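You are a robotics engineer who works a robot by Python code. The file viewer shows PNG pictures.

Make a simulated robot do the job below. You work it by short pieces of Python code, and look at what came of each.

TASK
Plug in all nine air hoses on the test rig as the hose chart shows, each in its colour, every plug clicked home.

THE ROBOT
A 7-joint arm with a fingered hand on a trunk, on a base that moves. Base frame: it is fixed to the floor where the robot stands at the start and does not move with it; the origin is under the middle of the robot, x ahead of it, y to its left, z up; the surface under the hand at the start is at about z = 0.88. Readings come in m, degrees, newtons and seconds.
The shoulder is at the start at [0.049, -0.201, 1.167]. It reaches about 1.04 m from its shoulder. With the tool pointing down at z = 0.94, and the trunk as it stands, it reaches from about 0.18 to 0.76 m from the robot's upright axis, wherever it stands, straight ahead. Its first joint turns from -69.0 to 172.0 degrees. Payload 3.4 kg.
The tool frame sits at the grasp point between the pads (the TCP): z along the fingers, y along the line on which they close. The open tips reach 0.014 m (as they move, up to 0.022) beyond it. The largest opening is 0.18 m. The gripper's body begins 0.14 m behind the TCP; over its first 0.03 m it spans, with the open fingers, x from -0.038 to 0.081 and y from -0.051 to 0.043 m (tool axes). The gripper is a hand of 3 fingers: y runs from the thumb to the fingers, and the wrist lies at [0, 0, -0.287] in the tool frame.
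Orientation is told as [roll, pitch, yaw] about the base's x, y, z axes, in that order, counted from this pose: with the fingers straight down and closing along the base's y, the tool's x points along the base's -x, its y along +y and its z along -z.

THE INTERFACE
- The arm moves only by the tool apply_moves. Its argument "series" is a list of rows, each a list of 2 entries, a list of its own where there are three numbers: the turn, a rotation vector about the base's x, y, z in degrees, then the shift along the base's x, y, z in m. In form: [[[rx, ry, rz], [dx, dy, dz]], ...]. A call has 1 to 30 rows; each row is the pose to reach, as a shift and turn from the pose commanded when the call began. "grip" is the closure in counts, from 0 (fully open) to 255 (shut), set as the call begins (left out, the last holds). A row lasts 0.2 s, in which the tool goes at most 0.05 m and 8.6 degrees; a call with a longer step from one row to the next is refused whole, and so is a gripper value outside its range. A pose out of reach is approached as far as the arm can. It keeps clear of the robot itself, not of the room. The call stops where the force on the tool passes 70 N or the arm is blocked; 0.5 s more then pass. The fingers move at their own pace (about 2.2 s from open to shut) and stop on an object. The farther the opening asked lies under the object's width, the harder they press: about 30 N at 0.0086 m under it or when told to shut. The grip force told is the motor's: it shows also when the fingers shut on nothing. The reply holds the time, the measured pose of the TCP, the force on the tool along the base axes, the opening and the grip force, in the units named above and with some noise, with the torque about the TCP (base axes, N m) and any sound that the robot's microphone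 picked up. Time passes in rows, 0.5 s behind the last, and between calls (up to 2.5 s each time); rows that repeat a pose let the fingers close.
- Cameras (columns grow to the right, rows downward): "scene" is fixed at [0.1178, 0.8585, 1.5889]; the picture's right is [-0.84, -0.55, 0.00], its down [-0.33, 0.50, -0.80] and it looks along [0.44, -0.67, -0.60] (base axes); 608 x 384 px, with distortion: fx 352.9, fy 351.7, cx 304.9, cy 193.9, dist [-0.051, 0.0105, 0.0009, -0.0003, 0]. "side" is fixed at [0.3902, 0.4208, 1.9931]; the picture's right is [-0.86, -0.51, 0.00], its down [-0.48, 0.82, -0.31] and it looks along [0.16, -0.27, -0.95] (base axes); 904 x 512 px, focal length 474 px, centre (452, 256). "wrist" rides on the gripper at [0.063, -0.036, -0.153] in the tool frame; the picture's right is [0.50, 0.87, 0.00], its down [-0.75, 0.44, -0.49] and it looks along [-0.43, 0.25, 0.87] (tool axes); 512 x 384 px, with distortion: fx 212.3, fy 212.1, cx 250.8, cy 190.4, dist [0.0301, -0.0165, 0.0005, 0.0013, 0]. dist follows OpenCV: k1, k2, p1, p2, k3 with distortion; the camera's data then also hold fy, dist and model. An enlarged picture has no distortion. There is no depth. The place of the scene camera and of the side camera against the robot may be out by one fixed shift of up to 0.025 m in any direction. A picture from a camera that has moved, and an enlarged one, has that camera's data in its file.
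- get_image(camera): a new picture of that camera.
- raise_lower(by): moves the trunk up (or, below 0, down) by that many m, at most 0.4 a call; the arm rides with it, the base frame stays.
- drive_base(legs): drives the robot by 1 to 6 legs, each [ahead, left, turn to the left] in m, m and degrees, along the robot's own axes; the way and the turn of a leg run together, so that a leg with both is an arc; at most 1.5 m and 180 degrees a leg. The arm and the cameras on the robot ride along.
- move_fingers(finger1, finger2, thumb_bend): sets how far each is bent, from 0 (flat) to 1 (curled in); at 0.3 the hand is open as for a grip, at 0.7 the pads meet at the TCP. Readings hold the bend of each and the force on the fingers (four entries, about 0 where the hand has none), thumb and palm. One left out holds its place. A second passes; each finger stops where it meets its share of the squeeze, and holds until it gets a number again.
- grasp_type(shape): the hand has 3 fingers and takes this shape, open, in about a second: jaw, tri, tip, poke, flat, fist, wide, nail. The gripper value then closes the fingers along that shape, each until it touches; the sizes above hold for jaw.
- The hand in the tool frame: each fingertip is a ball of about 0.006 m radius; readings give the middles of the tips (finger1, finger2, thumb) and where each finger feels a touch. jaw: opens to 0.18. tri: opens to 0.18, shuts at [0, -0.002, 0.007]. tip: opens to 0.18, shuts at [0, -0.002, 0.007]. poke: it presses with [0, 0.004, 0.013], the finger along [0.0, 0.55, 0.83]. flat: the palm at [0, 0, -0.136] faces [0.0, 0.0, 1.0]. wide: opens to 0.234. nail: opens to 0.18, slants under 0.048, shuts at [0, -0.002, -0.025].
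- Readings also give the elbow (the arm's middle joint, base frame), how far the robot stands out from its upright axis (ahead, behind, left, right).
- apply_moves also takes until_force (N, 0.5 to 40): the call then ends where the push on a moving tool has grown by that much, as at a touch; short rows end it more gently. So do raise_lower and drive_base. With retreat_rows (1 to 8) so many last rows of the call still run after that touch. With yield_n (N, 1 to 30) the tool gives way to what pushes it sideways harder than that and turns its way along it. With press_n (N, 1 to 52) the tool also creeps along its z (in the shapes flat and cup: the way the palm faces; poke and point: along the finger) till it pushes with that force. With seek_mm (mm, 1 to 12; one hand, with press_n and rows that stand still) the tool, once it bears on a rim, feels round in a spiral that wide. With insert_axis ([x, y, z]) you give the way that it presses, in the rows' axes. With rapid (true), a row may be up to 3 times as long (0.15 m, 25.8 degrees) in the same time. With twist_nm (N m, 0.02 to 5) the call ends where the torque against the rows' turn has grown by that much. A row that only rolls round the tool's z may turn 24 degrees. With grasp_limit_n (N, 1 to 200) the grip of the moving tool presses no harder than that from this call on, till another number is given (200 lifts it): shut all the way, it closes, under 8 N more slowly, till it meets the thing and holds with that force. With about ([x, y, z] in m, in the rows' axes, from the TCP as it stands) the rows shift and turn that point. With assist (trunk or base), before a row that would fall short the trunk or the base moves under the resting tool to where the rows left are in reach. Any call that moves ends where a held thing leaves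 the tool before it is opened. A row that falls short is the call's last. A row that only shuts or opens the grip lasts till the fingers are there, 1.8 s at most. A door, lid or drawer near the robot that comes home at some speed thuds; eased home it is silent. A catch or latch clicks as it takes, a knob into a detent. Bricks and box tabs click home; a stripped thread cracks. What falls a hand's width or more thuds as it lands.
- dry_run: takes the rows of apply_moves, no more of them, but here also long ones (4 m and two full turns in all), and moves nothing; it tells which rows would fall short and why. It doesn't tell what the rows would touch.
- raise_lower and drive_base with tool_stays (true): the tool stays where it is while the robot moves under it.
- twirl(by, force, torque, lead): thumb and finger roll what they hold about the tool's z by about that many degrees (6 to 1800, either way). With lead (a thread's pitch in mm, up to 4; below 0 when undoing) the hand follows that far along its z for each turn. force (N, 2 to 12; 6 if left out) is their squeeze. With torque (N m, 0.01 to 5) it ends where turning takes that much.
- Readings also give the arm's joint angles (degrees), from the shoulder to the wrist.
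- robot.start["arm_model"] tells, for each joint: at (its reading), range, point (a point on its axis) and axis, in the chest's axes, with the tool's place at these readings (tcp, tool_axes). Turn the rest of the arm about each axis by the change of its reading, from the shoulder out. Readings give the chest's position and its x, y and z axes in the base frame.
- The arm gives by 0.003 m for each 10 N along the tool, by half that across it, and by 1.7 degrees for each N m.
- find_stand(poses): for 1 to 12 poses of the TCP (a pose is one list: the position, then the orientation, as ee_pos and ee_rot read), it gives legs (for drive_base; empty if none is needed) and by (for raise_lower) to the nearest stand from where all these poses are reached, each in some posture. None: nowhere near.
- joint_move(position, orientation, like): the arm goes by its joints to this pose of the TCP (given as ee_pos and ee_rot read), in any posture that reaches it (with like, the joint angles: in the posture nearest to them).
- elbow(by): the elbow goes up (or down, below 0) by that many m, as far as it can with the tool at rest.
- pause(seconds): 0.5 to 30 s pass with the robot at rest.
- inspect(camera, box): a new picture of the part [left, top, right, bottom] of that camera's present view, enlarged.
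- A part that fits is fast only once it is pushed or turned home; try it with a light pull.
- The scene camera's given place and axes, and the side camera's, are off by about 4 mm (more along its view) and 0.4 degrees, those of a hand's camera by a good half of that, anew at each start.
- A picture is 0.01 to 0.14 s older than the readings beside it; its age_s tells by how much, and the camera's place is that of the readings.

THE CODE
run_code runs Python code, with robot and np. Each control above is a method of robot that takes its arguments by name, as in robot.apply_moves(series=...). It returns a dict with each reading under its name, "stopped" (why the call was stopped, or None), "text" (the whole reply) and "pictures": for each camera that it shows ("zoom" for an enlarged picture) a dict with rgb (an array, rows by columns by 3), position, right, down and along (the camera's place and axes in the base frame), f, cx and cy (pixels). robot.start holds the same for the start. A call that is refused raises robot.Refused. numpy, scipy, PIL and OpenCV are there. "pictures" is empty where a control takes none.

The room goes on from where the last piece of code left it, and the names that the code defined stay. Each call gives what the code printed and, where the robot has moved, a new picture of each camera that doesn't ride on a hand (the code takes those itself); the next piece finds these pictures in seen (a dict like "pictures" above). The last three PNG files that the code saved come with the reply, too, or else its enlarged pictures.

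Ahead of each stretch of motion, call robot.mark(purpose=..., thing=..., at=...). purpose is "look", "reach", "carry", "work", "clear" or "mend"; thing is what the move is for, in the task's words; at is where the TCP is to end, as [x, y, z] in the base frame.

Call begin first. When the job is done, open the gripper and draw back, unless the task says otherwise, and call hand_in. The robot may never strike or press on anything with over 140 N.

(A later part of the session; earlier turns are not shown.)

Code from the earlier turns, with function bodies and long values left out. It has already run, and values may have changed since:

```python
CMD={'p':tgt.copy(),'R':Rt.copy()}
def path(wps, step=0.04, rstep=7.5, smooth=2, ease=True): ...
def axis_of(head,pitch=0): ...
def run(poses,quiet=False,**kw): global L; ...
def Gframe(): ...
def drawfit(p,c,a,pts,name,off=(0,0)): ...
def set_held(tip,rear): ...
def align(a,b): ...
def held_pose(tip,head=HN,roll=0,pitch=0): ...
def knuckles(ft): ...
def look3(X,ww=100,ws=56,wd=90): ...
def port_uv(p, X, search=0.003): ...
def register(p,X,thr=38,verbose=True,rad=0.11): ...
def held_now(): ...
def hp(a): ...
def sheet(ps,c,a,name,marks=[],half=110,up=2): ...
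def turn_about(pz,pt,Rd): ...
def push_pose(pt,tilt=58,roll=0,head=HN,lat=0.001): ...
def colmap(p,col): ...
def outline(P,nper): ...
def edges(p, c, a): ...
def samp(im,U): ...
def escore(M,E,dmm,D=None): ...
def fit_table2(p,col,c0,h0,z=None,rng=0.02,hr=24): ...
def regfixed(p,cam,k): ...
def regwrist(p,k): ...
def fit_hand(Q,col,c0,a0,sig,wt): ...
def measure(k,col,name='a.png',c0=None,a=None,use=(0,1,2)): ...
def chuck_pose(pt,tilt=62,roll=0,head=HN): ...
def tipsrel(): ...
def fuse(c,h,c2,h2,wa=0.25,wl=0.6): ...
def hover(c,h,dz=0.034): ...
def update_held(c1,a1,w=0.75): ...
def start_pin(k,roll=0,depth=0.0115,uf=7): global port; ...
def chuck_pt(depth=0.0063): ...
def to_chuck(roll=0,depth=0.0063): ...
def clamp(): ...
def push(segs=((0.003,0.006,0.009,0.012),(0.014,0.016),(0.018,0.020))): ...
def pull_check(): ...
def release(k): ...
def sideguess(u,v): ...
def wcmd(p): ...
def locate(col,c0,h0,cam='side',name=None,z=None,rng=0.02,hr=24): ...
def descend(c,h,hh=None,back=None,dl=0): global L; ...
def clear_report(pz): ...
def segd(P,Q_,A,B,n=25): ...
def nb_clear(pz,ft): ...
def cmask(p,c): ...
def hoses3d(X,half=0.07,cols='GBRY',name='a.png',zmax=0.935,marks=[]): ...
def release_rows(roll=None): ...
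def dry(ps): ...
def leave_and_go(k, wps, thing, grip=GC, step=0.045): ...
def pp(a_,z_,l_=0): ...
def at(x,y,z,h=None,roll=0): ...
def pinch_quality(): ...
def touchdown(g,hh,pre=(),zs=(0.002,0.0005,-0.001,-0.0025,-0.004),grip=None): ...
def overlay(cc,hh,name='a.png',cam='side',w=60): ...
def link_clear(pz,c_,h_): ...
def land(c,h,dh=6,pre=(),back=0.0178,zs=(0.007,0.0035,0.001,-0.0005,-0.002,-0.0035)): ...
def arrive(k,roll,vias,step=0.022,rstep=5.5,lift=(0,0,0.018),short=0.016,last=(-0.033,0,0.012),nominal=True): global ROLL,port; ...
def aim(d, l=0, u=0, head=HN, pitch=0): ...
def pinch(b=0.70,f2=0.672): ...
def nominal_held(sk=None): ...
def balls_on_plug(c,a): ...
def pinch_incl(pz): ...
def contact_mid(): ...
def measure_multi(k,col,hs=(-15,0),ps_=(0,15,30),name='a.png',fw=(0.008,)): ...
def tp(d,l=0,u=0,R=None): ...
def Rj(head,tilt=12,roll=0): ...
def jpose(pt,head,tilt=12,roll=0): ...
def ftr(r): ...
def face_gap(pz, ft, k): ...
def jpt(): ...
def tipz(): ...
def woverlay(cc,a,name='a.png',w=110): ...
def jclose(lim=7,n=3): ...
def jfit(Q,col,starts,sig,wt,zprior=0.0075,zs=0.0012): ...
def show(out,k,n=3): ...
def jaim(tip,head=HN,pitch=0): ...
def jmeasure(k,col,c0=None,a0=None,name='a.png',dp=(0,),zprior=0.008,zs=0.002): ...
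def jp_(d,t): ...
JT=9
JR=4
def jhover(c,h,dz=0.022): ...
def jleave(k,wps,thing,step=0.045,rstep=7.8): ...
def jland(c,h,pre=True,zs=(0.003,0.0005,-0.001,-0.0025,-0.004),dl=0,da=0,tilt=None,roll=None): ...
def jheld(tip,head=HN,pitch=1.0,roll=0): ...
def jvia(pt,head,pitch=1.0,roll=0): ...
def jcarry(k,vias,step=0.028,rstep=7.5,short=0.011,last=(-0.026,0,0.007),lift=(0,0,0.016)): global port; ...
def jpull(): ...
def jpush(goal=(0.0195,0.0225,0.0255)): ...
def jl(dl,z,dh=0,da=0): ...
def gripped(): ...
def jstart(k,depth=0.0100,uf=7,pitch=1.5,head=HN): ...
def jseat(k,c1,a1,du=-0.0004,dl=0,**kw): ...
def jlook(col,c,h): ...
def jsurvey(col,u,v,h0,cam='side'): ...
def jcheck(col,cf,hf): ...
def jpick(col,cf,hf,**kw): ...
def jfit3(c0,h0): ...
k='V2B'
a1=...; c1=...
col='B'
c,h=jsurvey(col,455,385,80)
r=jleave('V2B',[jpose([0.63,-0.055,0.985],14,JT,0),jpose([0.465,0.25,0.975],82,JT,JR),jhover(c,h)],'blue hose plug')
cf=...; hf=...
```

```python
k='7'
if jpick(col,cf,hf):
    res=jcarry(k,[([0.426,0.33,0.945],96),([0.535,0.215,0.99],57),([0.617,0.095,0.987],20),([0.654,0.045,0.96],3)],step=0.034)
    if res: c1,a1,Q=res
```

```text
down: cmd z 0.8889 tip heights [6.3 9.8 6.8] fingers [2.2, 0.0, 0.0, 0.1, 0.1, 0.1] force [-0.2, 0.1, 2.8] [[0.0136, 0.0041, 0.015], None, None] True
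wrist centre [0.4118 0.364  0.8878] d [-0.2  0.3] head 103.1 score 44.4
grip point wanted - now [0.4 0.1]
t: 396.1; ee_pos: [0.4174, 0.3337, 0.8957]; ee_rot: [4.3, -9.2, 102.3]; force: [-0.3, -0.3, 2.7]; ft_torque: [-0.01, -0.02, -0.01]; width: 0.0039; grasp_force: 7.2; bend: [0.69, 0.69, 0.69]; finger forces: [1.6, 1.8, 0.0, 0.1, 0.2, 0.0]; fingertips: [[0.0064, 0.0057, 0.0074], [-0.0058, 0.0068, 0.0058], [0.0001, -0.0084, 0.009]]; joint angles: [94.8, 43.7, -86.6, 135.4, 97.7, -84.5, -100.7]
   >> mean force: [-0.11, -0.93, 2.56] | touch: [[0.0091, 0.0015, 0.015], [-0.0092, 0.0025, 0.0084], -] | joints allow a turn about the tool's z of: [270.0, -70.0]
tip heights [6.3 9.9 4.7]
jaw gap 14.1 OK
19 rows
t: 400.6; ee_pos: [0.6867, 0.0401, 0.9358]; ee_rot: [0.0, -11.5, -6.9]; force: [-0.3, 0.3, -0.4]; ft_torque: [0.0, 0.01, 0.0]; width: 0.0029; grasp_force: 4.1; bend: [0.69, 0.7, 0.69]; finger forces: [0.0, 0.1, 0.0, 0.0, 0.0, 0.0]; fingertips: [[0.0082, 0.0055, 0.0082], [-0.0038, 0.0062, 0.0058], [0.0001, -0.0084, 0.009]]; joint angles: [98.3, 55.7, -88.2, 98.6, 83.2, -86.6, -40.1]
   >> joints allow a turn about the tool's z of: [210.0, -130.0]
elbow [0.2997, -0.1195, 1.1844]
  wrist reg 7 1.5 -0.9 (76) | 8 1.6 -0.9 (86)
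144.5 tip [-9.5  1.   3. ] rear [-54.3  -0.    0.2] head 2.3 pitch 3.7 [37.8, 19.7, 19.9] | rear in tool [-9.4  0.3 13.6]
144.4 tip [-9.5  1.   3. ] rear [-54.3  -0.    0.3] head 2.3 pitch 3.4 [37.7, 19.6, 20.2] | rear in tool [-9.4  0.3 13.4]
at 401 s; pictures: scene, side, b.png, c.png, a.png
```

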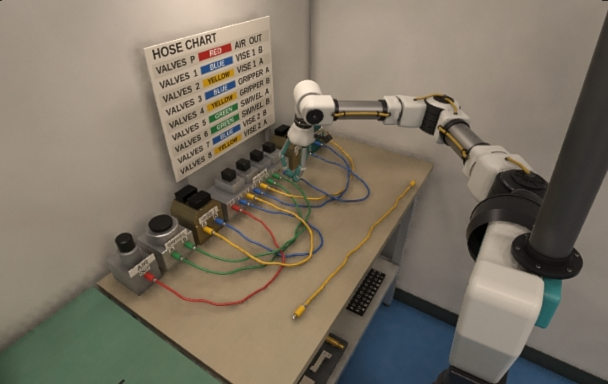

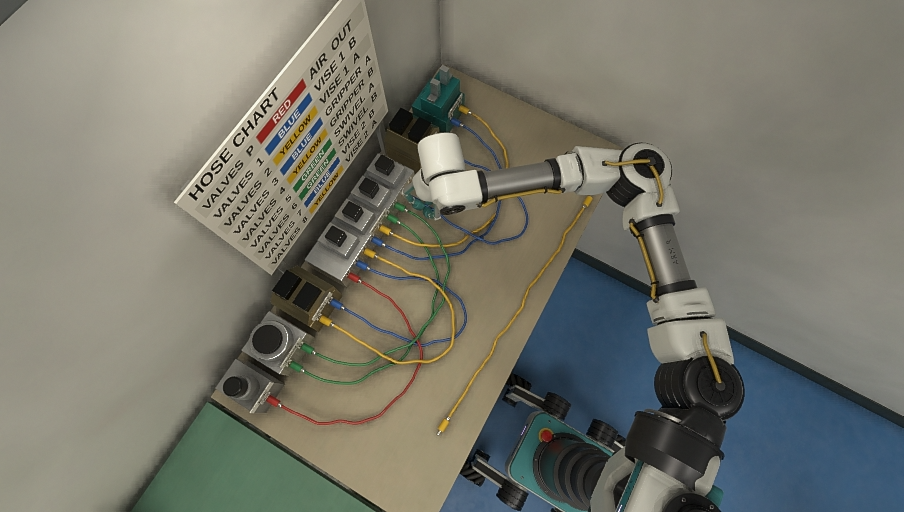

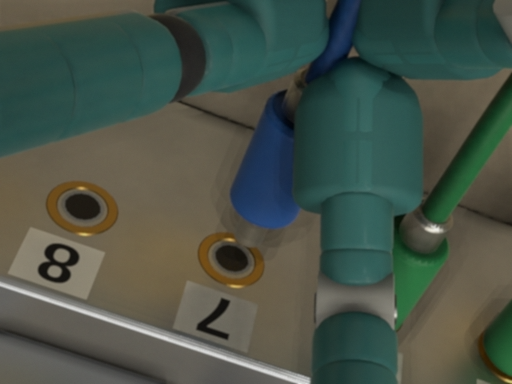

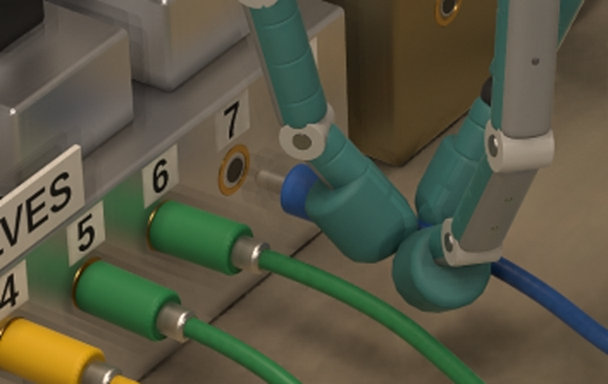

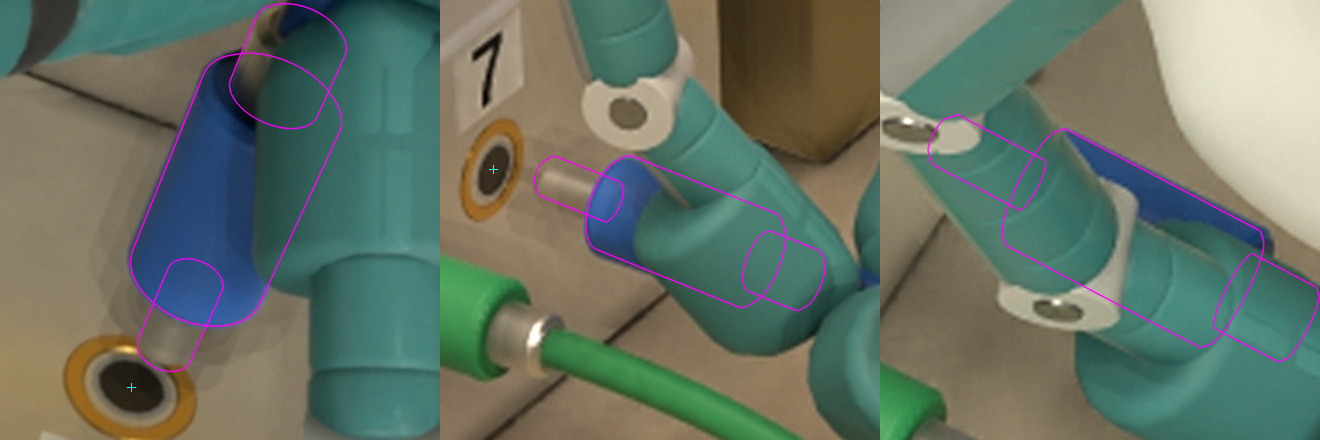

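```python
ok=jseat(k,c1,a1,du=-0.0003)
```

```text
len 44.9 head 2.3 pitch 3.7 | in hand: tip [ 46.7 -20.2  35.7] skew -26.7 nose 38.7
t: 402.7; ee_pos: [0.7028, 0.041, 0.9348]; ee_rot: [-0.2, -9.3, -8.3]; force: [-3.8, -1.0, 0.0]; ft_torque: [0.0, 0.01, -0.03]; width: 0.0032; grasp_force: 7.1; bend: [0.69, 0.71, 0.69]; finger forces: [0.1, 1.1, 0.0, 0.0, 0.0, 0.0]; fingertips: [[0.0075, 0.0036, 0.0072], [-0.0023, 0.0053, 0.0048], [0.0001, -0.0084, 0.009]]; joint angles: [99.6, 51.7, -89.7, 91.7, 85.3, -87.7, -41.5]
   >> touch: [-, [-0.0072, 0.0032, 0.0103], -] | joints allow a turn about the tool's z of: [210.0, -130.0] | stopped in row 6: the force on the tool changed by as much as was asked; the commanded pose now lies on the row's line, as far along as the tool got
tips [[-54.2, 6.5, 1.5], [-44.7, 6.7, 5.4], [-48.6, -6.5, 0.9]] lag [-0.   0.4 -1.2]
commanded depth 7.6
t: 404.0; ee_pos: [0.7115, 0.0385, 0.9334]; ee_rot: [0.3, -11.8, -8.3]; force: [-11.7, -0.6, -1.5]; ft_torque: [0.0, 0.08, -0.06]; width: 0.0032; grasp_force: 30.1; bend: [0.69, 0.73, 0.69]; finger forces: [0.0, 0.1, 0.1, 0.1, 0.1, 0.0]; fingertips: [[0.0073, 0.0035, 0.0072], [0.0065, 0.0025, 0.0016], [-0.0002, -0.0078, 0.0071]]; joint angles: [98.9, 52.4, -89.4, 92.5, 83.4, -85.4, -41.1]
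   >> joints allow a turn about the tool's z of: [210.0, -130.0] | heard: snap
tips [[-45.0, 3.8, -0.1], [-45.5, 2.8, 5.5], [-39.5, -8.6, 1.5]] lag [-2.8 -2.2 -2.3]
snap True
pull 6.7 N after 13.1 mm []
holds True
at 405 s; pictures: scene, side, a.png, b.png, c.png
```

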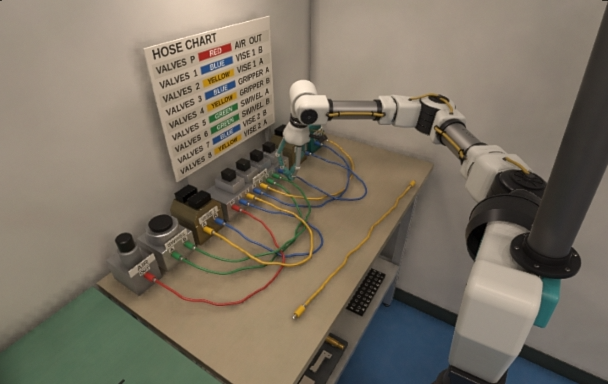

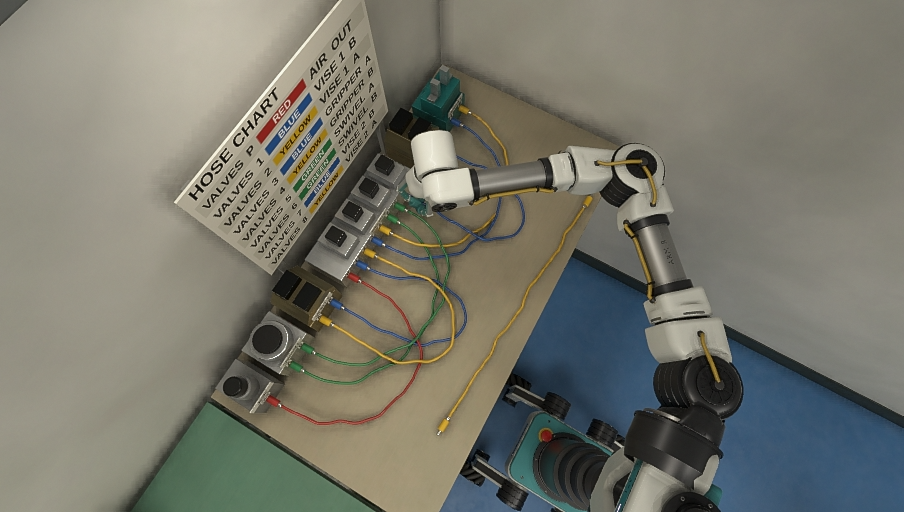

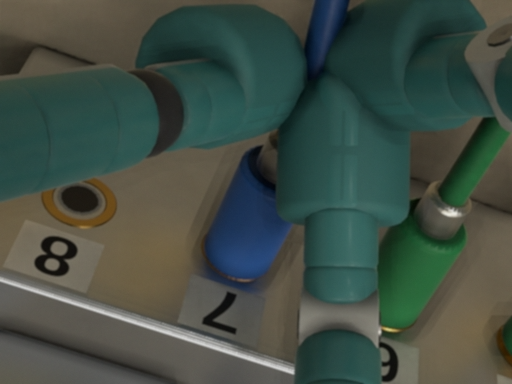

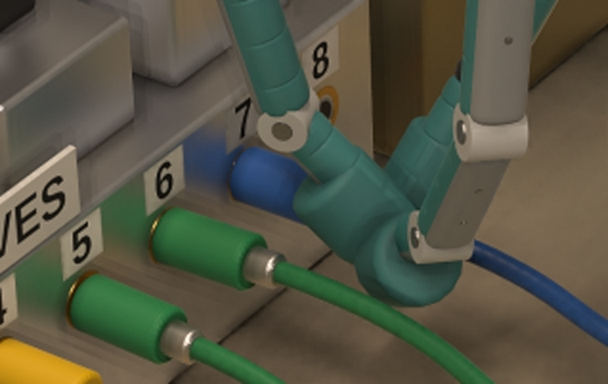

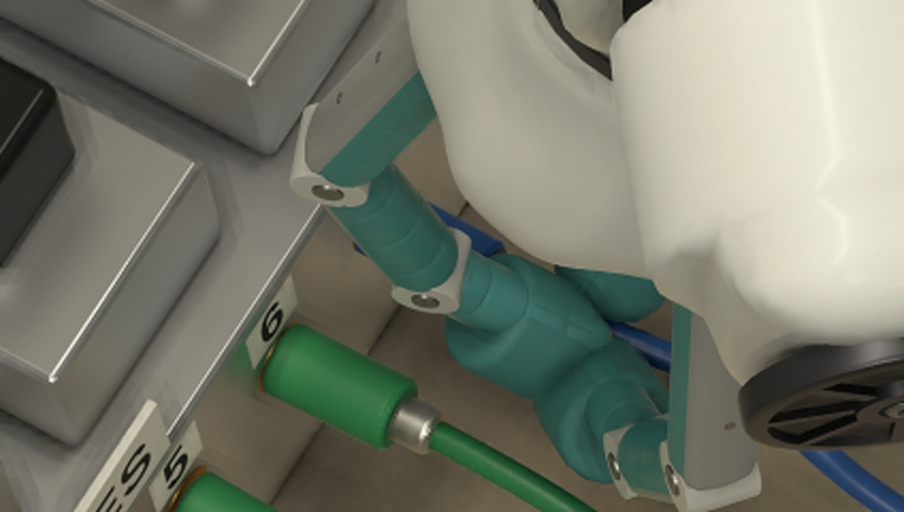

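```python
col='Y'
c,h=jsurvey(col,587,202,-94)
print(c,h)
wps=[jpose([0.625,0.01,0.99],-12,JT,0),jpose([0.41,-0.12,0.975],-76,JT,JR),jhover(c,h),jhover(c,h,0.0)]
print(dry(path(wps,step=0.045,rstep=7.8)))
```

```text
side centre [ 0.3509 -0.1909  0.8878] d [-0.5 -2.2] head -93.7 score 57.3
[ 0.3509 -0.1909  0.8878] -93.65518447510416
True
at 405 s; pictures: scene, side, c.png, b.png
```

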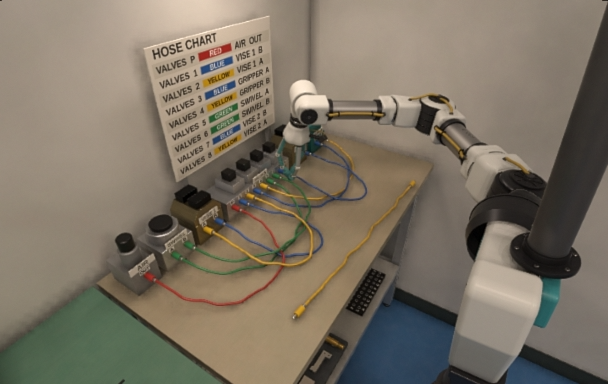

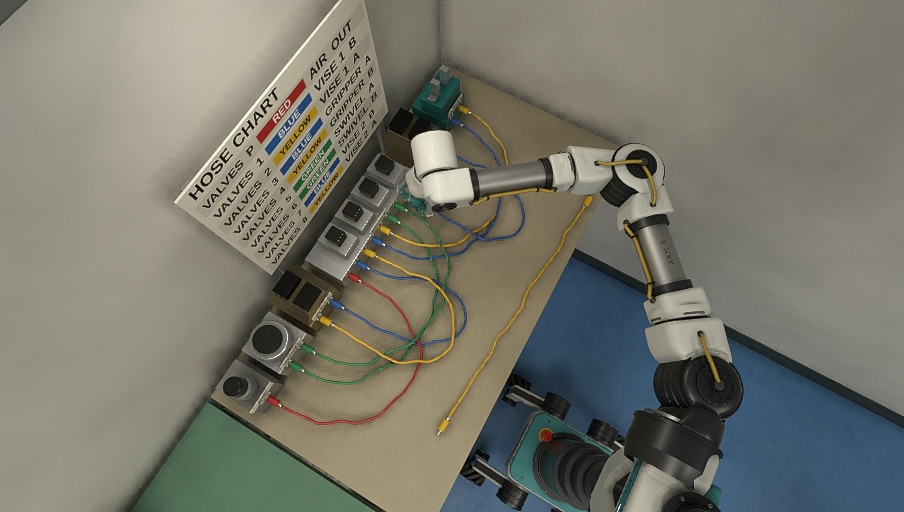

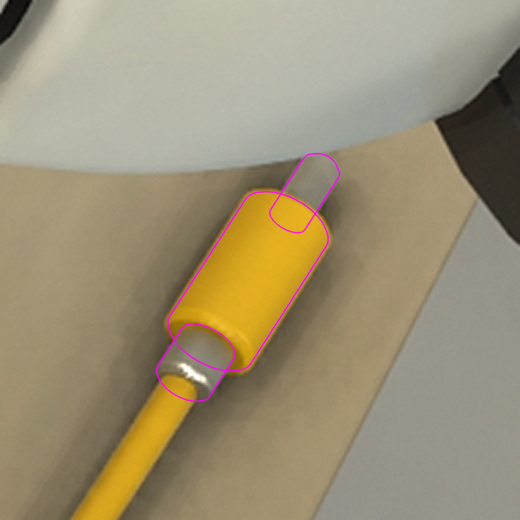

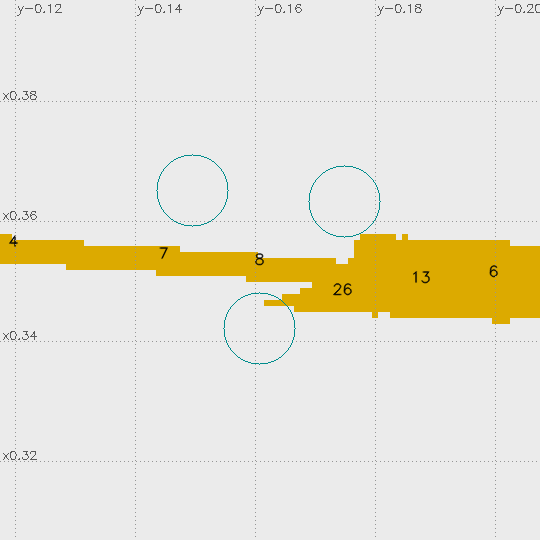

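```python
r=jleave('7',wps[:3],'yellow hose plug')
if r is not None:
    cf,hf=jlook(col,c,h); print(cf,hf)
```

```text
released [-0.8, 0.3, -0.8] [0.1, 0.0, 0.0, 0.0, 0.1, 0.1] None
t: 409.9; ee_pos: [0.3589, -0.1573, 0.9177]; ee_rot: [3.9, -8.9, -94.2]; force: [-0.2, 0.0, 0.4]; ft_torque: [0.02, 0.04, 0.0]; width: 0.0167; grasp_force: 0.0; bend: [0.66, 0.66, 0.66]; finger forces: [0.0, 0.0, 0.1, 0.0, 0.1, 0.1]; fingertips: [[0.0128, 0.0072, 0.007], [-0.013, 0.0075, 0.0068], [0.0001, -0.0147, 0.0074]]; joint angles: [100.9, 105.8, -90.2, 135.8, 82.6, -96.6, 33.3]
   >> joints allow a turn about the tool's z of: [140.0, -200.0]
elbow [-0.015, -0.1974, 1.1631]
wrist centre [ 0.3505 -0.1936  0.8878] d [-0.4 -2.7] head -94.8 score 43.0
[ 0.3506 -0.1929  0.8878] -94.231494152192
at 410 s; pictures: scene, side, a.png
```

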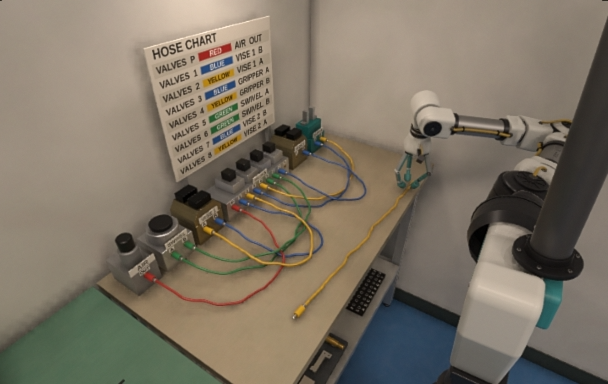

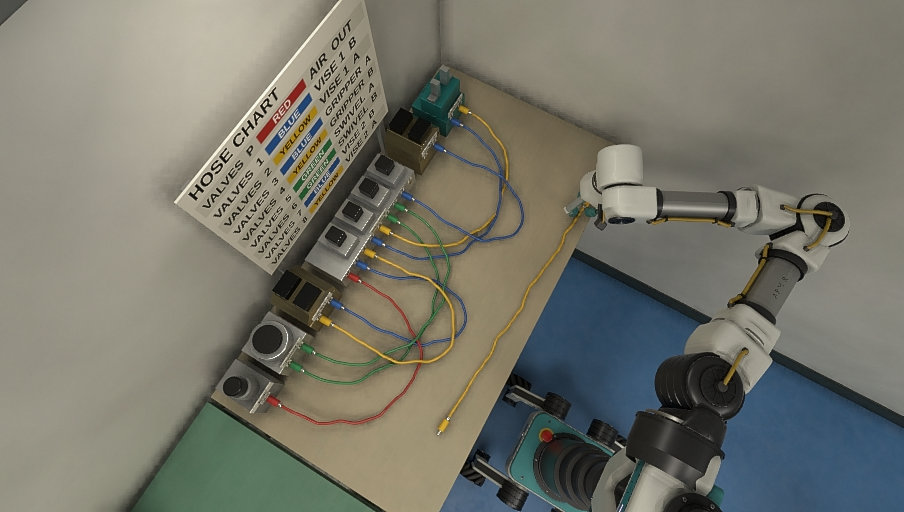

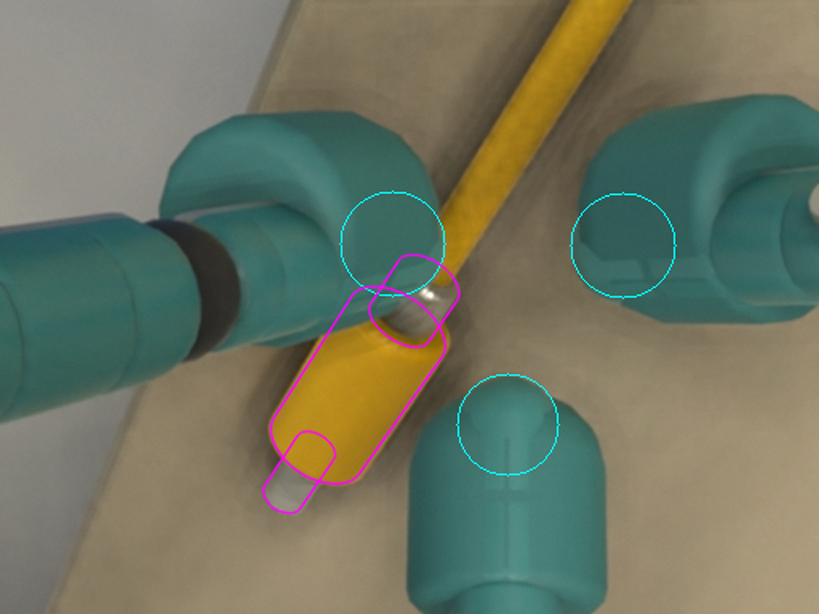

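```python
k='V2A'
if jpick(col,cf,hf):
    res=jcarry(k,[([0.366,-0.162,0.945],-90),([0.50,-0.115,0.988],-48),([0.61,-0.077,0.978],-13),([0.654,-0.07,0.958],-2)],step=0.033)
    if res: c1,a1,Q=res
```

```text
down: cmd z 0.8897 tip heights [ 7.3 11.2  7.1] fingers [1.5, 0.0, 0.0, 0.0, 0.4, 0.0] force [0.7, 0.8, 1.6] [[0.0138, 0.0037, 0.014], None, [0.0038, -0.0173, 0.0155]] True
wrist centre [ 0.3502 -0.1936  0.8878] d [-0.4 -0.7] head -93.9 score 43.2
grip point wanted - now [ 0.7 -0.5]
t: 412.8; ee_pos: [0.357, -0.1625, 0.8978]; ee_rot: [3.8, -9.0, -94.7]; force: [-0.7, 0.2, 2.8]; ft_torque: [0.01, 0.0, -0.01]; width: 0.0031; grasp_force: 6.9; bend: [0.68, 0.67, 0.7]; finger forces: [1.4, 1.4, 0.0, 0.0, 0.9, 0.0]; fingertips: [[0.0096, 0.0058, 0.0085], [-0.0109, 0.0086, 0.0073], [0.0001, -0.0098, 0.0084]]; joint angles: [98.7, 106.0, -92.0, 135.1, 80.3, -93.5, 33.4]
   >> mean force: [-0.47, 0.69, 2.47] | touch: [[0.01, 0.0023, 0.016], [-0.0109, 0.0032, 0.0091], [0.0039, -0.0104, 0.0161]] | joints allow a turn about the tool's z of: [140.0, -200.0]
tip heights [ 6.8 11.4  7.4]
jaw gap 15.6 OK
17 rows
t: 417.0; ee_pos: [0.6874, -0.0716, 0.9357]; ee_rot: [0.2, -11.5, -6.8]; force: [0.4, 0.0, -0.8]; ft_torque: [0.02, 0.02, -0.01]; width: 0.0021; grasp_force: 3.4; bend: [0.68, 0.7, 0.7]; finger forces: [0.0, 1.0, 0.1, 0.0, 0.0, 0.0]; fingertips: [[0.008, 0.0056, 0.0077], [-0.0047, 0.0072, 0.0052], [0.0, -0.0082, 0.0086]]; joint angles: [98.3, 61.7, -86.7, 90.0, 84.5, -86.2, -54.7]
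   >> touch: [-, [-0.0095, 0.0036, 0.0097], -] | joints allow a turn about the tool's z of: [230.0, -110.0]
elbow [0.2686, -0.142, 1.1772]
  wrist reg V2A -1.5 1.1 (73)
122.3 tip [-9.1 -2.3  3.5] rear [-53.8   0.3   0.7] head -2.5 pitch 3.7 [36.0, 13.6, 15.8] | rear in tool [-9.8  0.7 13.1]
122.1 tip [-9.1 -2.3  3.5] rear [-53.8   0.3   0.7] head -2.4 pitch 3.6 [36.0, 13.8, 15.8] | rear in tool [-9.9  0.7 13.1]
at 417 s; pictures: scene, side, b.png, c.png, a.png
```

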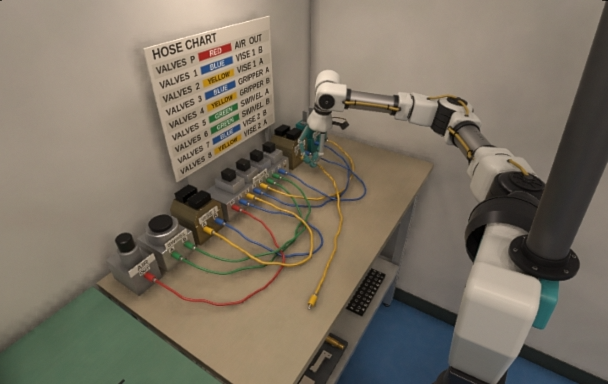

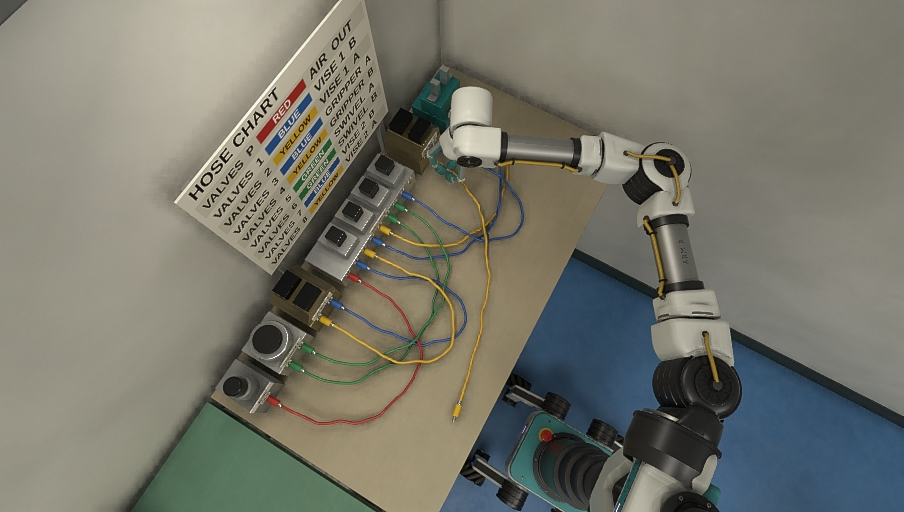

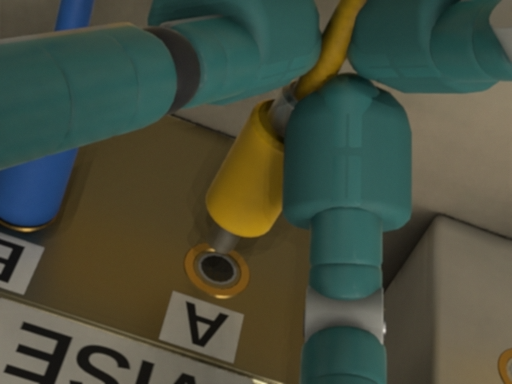

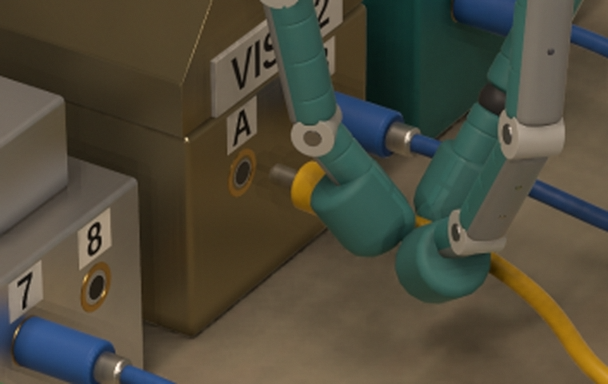

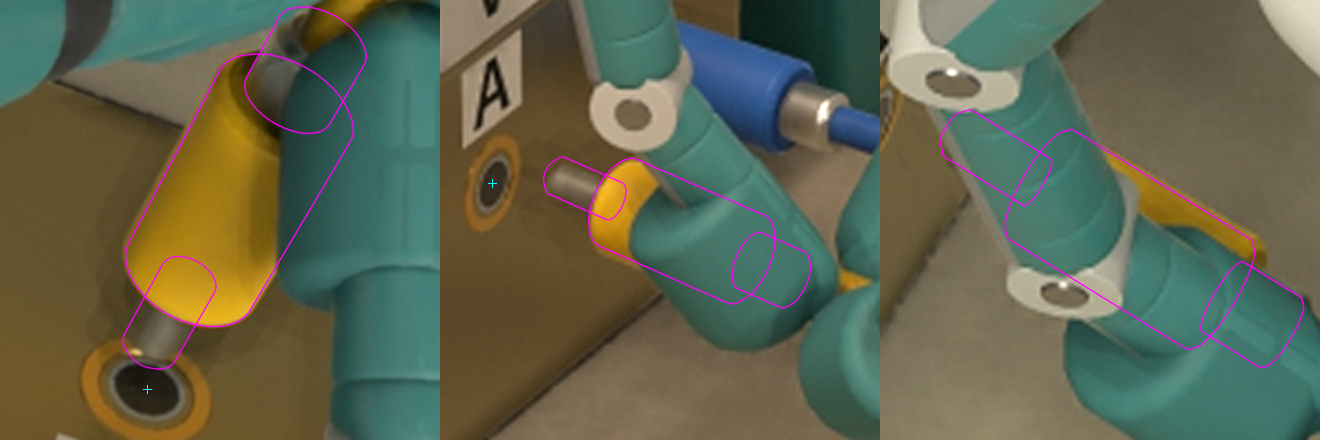

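```python
ok=jseat(k,c1,a1,du=-0.0003)
```

```text
len 44.9 head -2.5 pitch 3.7 | in hand: tip [ 45.8 -23.5  35.2] skew -32.2 nose 36.8
t: 418.8; ee_pos: [0.7057, -0.0714, 0.9353]; ee_rot: [0.0, -9.2, -3.3]; force: [-3.8, -0.4, 0.4]; ft_torque: [-0.03, 0.04, -0.04]; width: 0.0016; grasp_force: 7.0; bend: [0.68, 0.7, 0.7]; finger forces: [0.1, 1.7, 0.0, 0.0, 0.1, 0.0]; fingertips: [[0.008, 0.0056, 0.0077], [-0.004, 0.007, 0.0068], [0.0, -0.0082, 0.0086]]; joint angles: [98.3, 57.2, -86.3, 82.2, 85.9, -88.0, -61.4]
   >> touch: [-, [-0.0082, 0.003, 0.009], -] | joints allow a turn about the tool's z of: [230.0, -110.0]
tips [[-52.8, 6.0, 1.4], [-41.0, 6.5, 4.2], [-45.8, -8.4, 1.8]] lag [ 0.1 -0.3 -0.2]
commanded depth 10.0
t: 421.7; ee_pos: [0.713, -0.073, 0.9337]; ee_rot: [0.2, -12.0, -3.8]; force: [-10.3, -1.1, 0.8]; ft_torque: [0.02, 0.08, -0.08]; width: 0.0016; grasp_force: 29.8; bend: [0.69, 0.73, 0.7]; finger forces: [0.0, 0.0, 0.0, 0.1, 0.0, 0.1]; fingertips: [[0.0076, 0.0053, 0.0069], [0.005, 0.005, 0.0032], [0.0002, -0.0061, 0.0071]]; joint angles: [97.5, 58.2, -86.0, 83.9, 84.2, -85.2, -60.3]
   >> joints allow a turn about the tool's z of: [230.0, -110.0] | heard: snap
tips [[-44.8, 4.0, 0.4], [-43.1, 3.5, 4.5], [-38.5, -8.0, 1.7]] lag [-1.6 -2.  -1.6]
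snap True
pull 5.1 N after 12.1 mm []
holds True
at 423 s; pictures: scene, side, a.png, b.png, c.png
```

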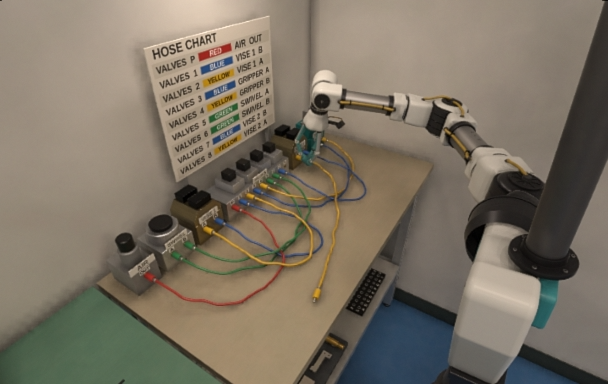

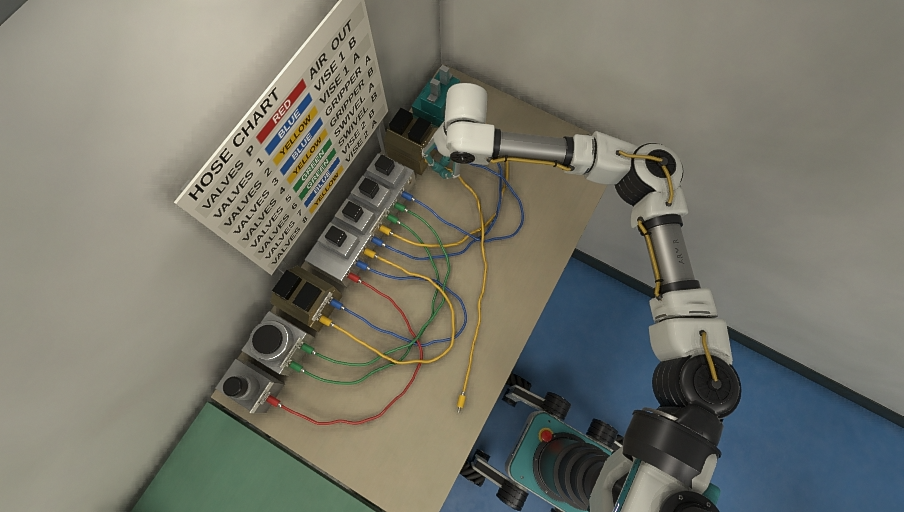

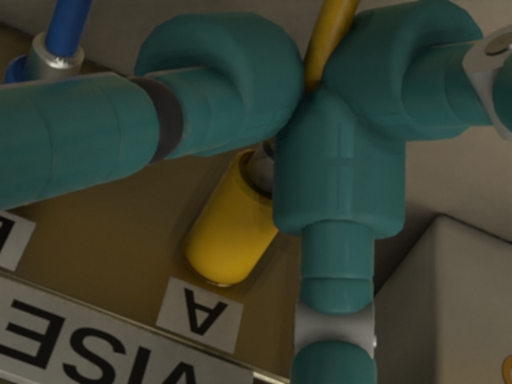

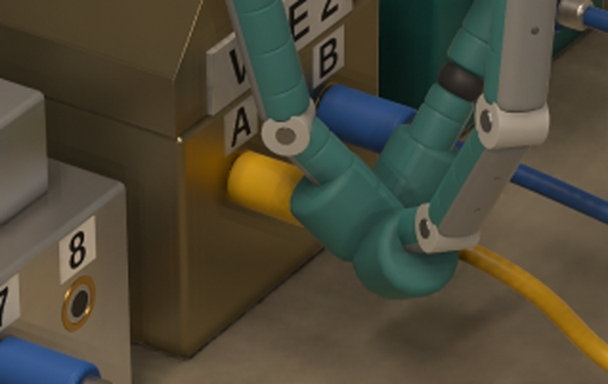

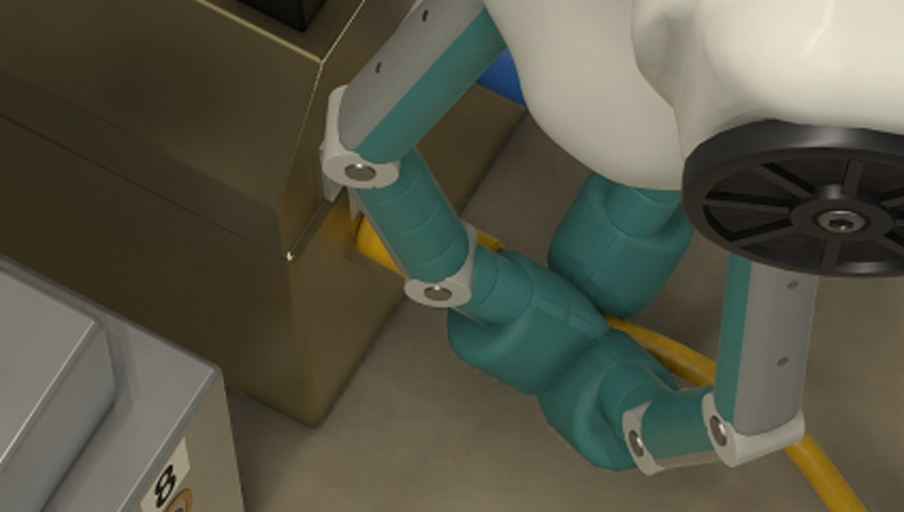

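```python
col='Y'
c,h=jsurvey(col,462,402,102)
print(c,h)
wps=[jpose([0.63,-0.015,0.99],14,JT,0),jpose([0.435,0.275,0.975],82,JT,JR),jhover(c,h),jhover(c,h,0.0)]
print(dry(path(wps,step=0.045,rstep=7.8)))
```

```text
side centre [0.3835 0.3866 0.8878] d [ 2.5 -1. ] head 105.6 score 53.8
[0.3835 0.3866 0.8878] 105.61819514279179
True
at 423 s; pictures: scene, side, c.png, b.png
```

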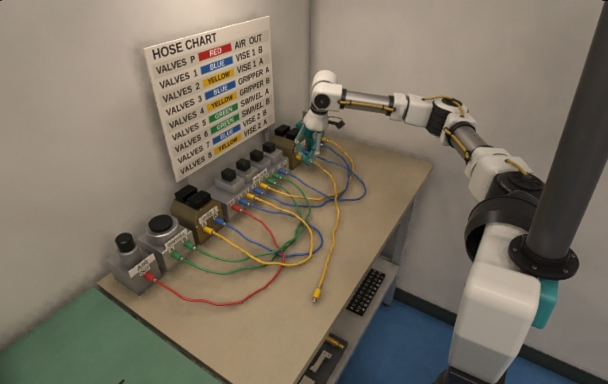

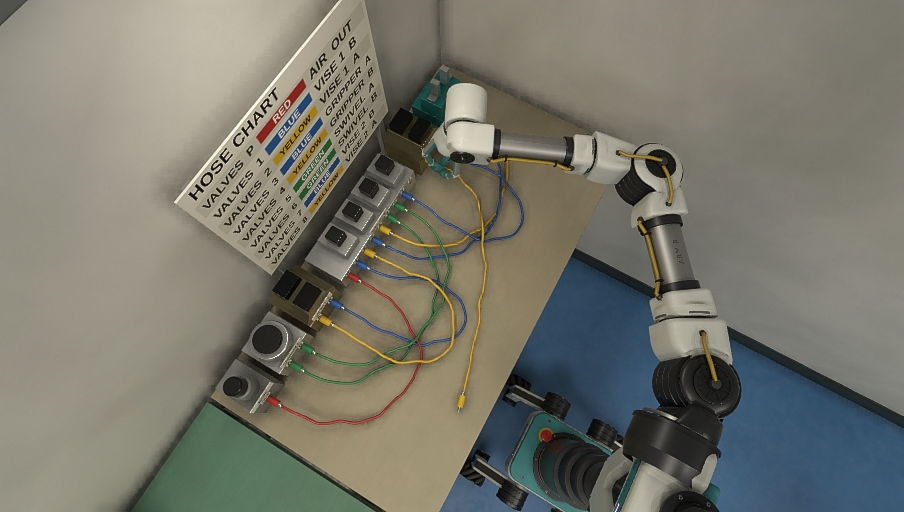

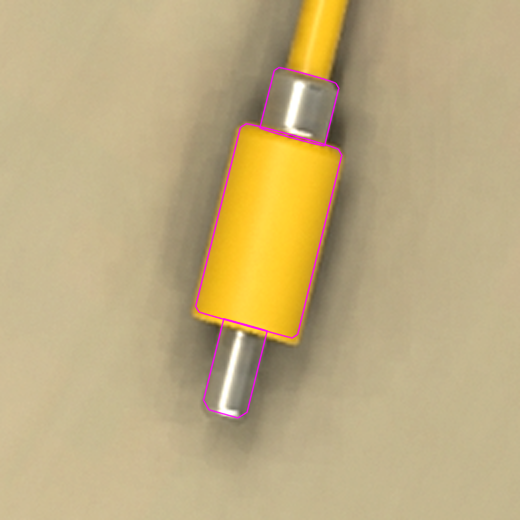

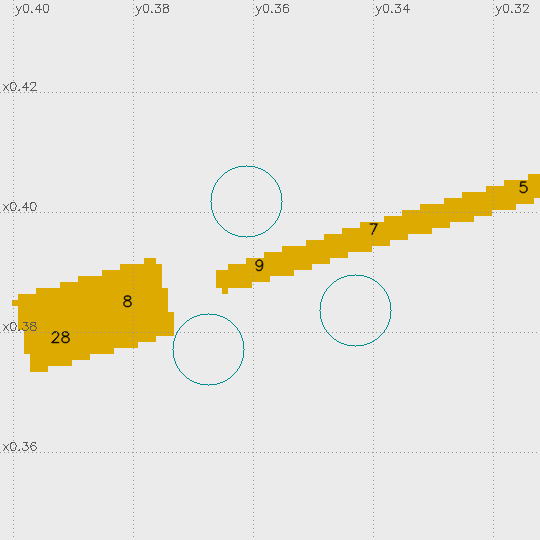

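```python
r=jleave('V2A',wps[:3],'yellow hose plug')
if r is not None:
    cf,hf=jlook(col,c,h); print(cf,hf)
```

```text
released [-0.3, 0.6, -0.3] [0.1, 0.0, 0.1, 0.2, 0.1, 0.0] None
t: 428.3; ee_pos: [0.3895, 0.355, 0.917]; ee_rot: [3.9, -9.1, 105.0]; force: [0.3, -0.3, 0.3]; ft_torque: [-0.01, 0.03, 0.01]; width: 0.0164; grasp_force: 0.0; bend: [0.66, 0.66, 0.66]; finger forces: [0.0, 0.0, 0.1, 0.0, 0.0, 0.0]; fingertips: [[0.0131, 0.007, 0.0073], [-0.0121, 0.0074, 0.007], [-0.0001, -0.0151, 0.0072]]; joint angles: [95.3, 40.6, -82.7, 138.6, 100.2, -86.6, -96.8]
   >> joints allow a turn about the tool's z of: [270.0, -70.0]
elbow [0.369, -0.0412, 1.1738]
wrist centre [0.3834 0.3854 0.8878] d [-0.1 -1.2] head 105.3 score 46.8
[0.3834 0.3857 0.8878] 105.48298751161717
at 428 s; pictures: scene, side, a.png
```

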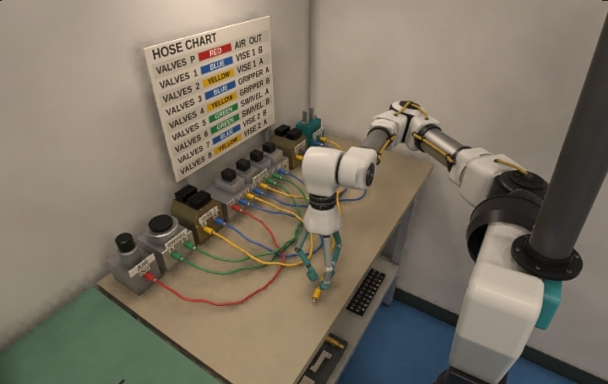

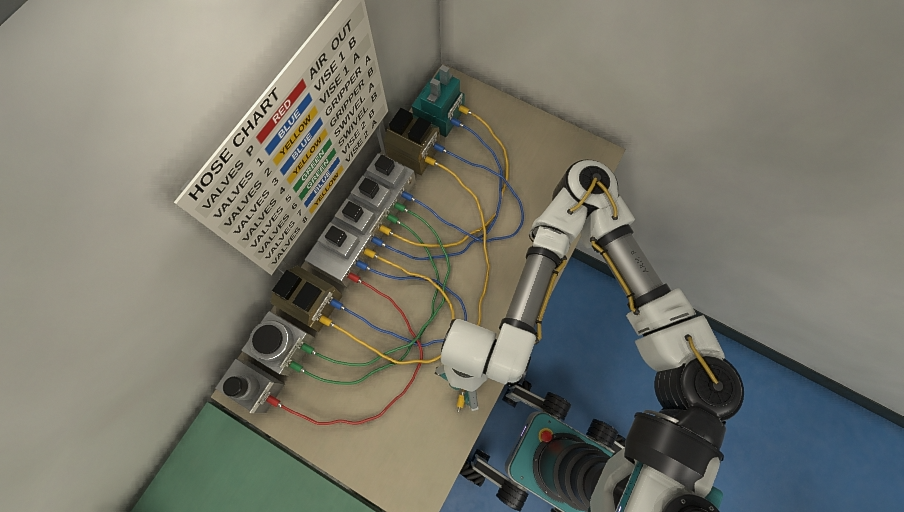

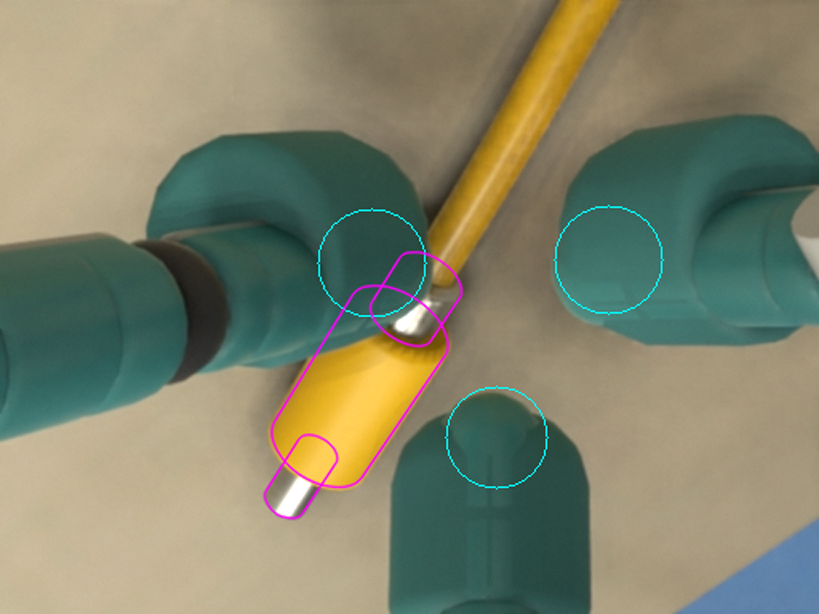

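```python
k='8'
if jpick(col,cf,hf):
    res=jcarry(k,[([0.399,0.351,0.945],98),([0.525,0.20,0.995],57),([0.615,0.063,0.99],20),([0.654,0.011,0.961],3)],step=0.034)
    if res: c1,a1,Q=res
```

```text
down: cmd z 0.8898 tip heights [ 6.7 11.   7.4] fingers [0.3, 0.1, 0.1, 0.1, 0.1, 0.1] force [0.1, 0.1, -0.3] [[0.0143, 0.0037, 0.0136], None, None] True
wrist centre [0.3828 0.3876 0.8878] d [-0.6  1.8] head 105.6 score 45.0
grip point wanted - now [1.9 0. ]
t: 431.4; ee_pos: [0.3895, 0.3557, 0.8959]; ee_rot: [4.0, -9.0, 104.9]; force: [-0.1, -1.5, 2.9]; ft_torque: [-0.04, -0.01, -0.01]; width: 0.0045; grasp_force: 0.8; bend: [0.68, 0.67, 0.69]; finger forces: [2.9, 0.6, 0.0, 0.1, 0.1, 0.0]; fingertips: [[0.0081, 0.006, 0.0088], [-0.0106, 0.0077, 0.0077], [0.0001, -0.0099, 0.0085]]; joint angles: [93.0, 40.4, -84.4, 138.6, 96.7, -85.7, -96.8]
   >> mean force: [0.1, -0.22, 1.14] | touch: [[0.0101, 0.0025, 0.0164], [-0.0107, 0.003, 0.0103], -] | joints allow a turn about the tool's z of: [270.0, -70.0]
tip heights [4.9 9.  5.3]
jaw gap 15.9 NOT OK
at 432 s; pictures: scene, side, d.png
```

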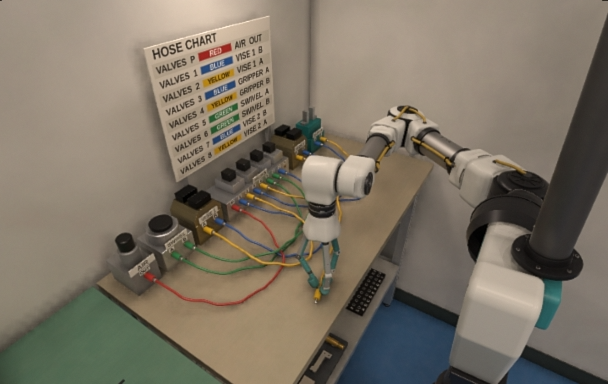

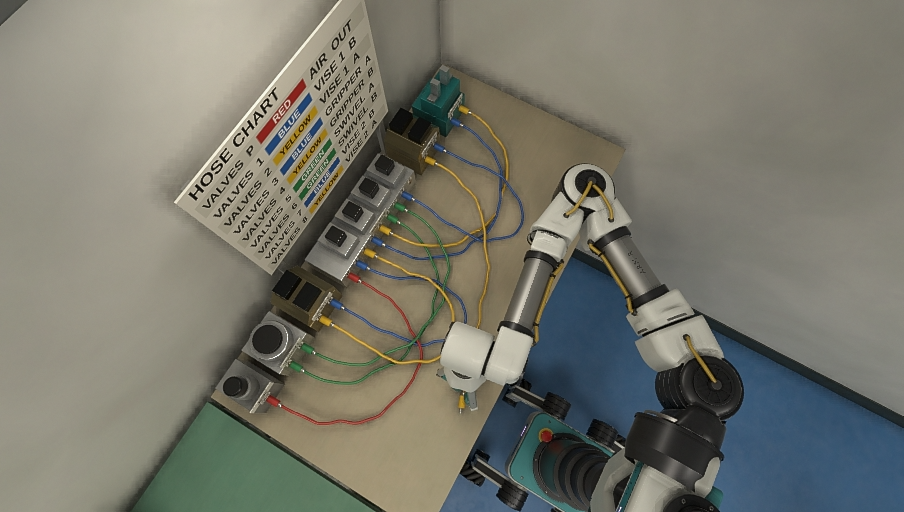

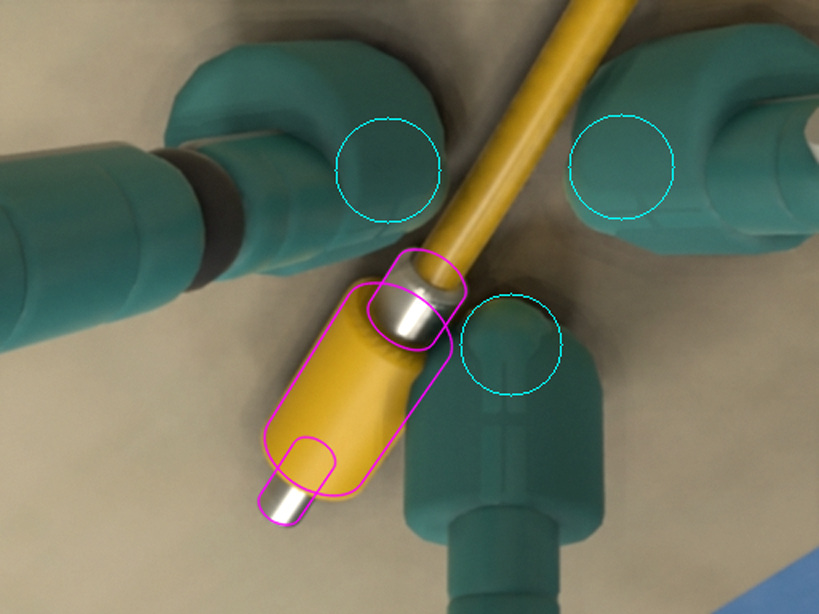

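```python
p0=(CMD['p']+[0,0,0.0006],CMD['R'].copy())
r=run([p0,p0],grip=255,grasp_limit_n=7); print(tipz()); g_ok=gripped()
woverlay(cf,axis_of(hf),'a.png')
```

```text
t: 432.1; ee_pos: [0.3891, 0.3553, 0.8954]; ee_rot: [4.0, -9.1, 104.9]; force: [0.3, -0.5, 0.3]; ft_torque: [-0.04, 0.03, 0.01]; width: 0.0044; grasp_force: 3.3; bend: [0.69, 0.7, 0.69]; finger forces: [0.1, 1.0, 0.0, 0.1, 0.0, 0.0]; fingertips: [[0.0067, 0.0044, 0.0088], [-0.0042, 0.0055, 0.0059], [0.0001, -0.0099, 0.0085]]; joint angles: [92.9, 40.6, -84.4, 138.7, 96.7, -85.7, -96.9]
   >> touch: [-, [-0.0104, 0.001, 0.0078], -] | joints allow a turn about the tool's z of: [270.0, -70.0]
[4.5 9.1 4.8]
jaw gap 14.3 OK
at 432 s; pictures: scene, side, a.png
```

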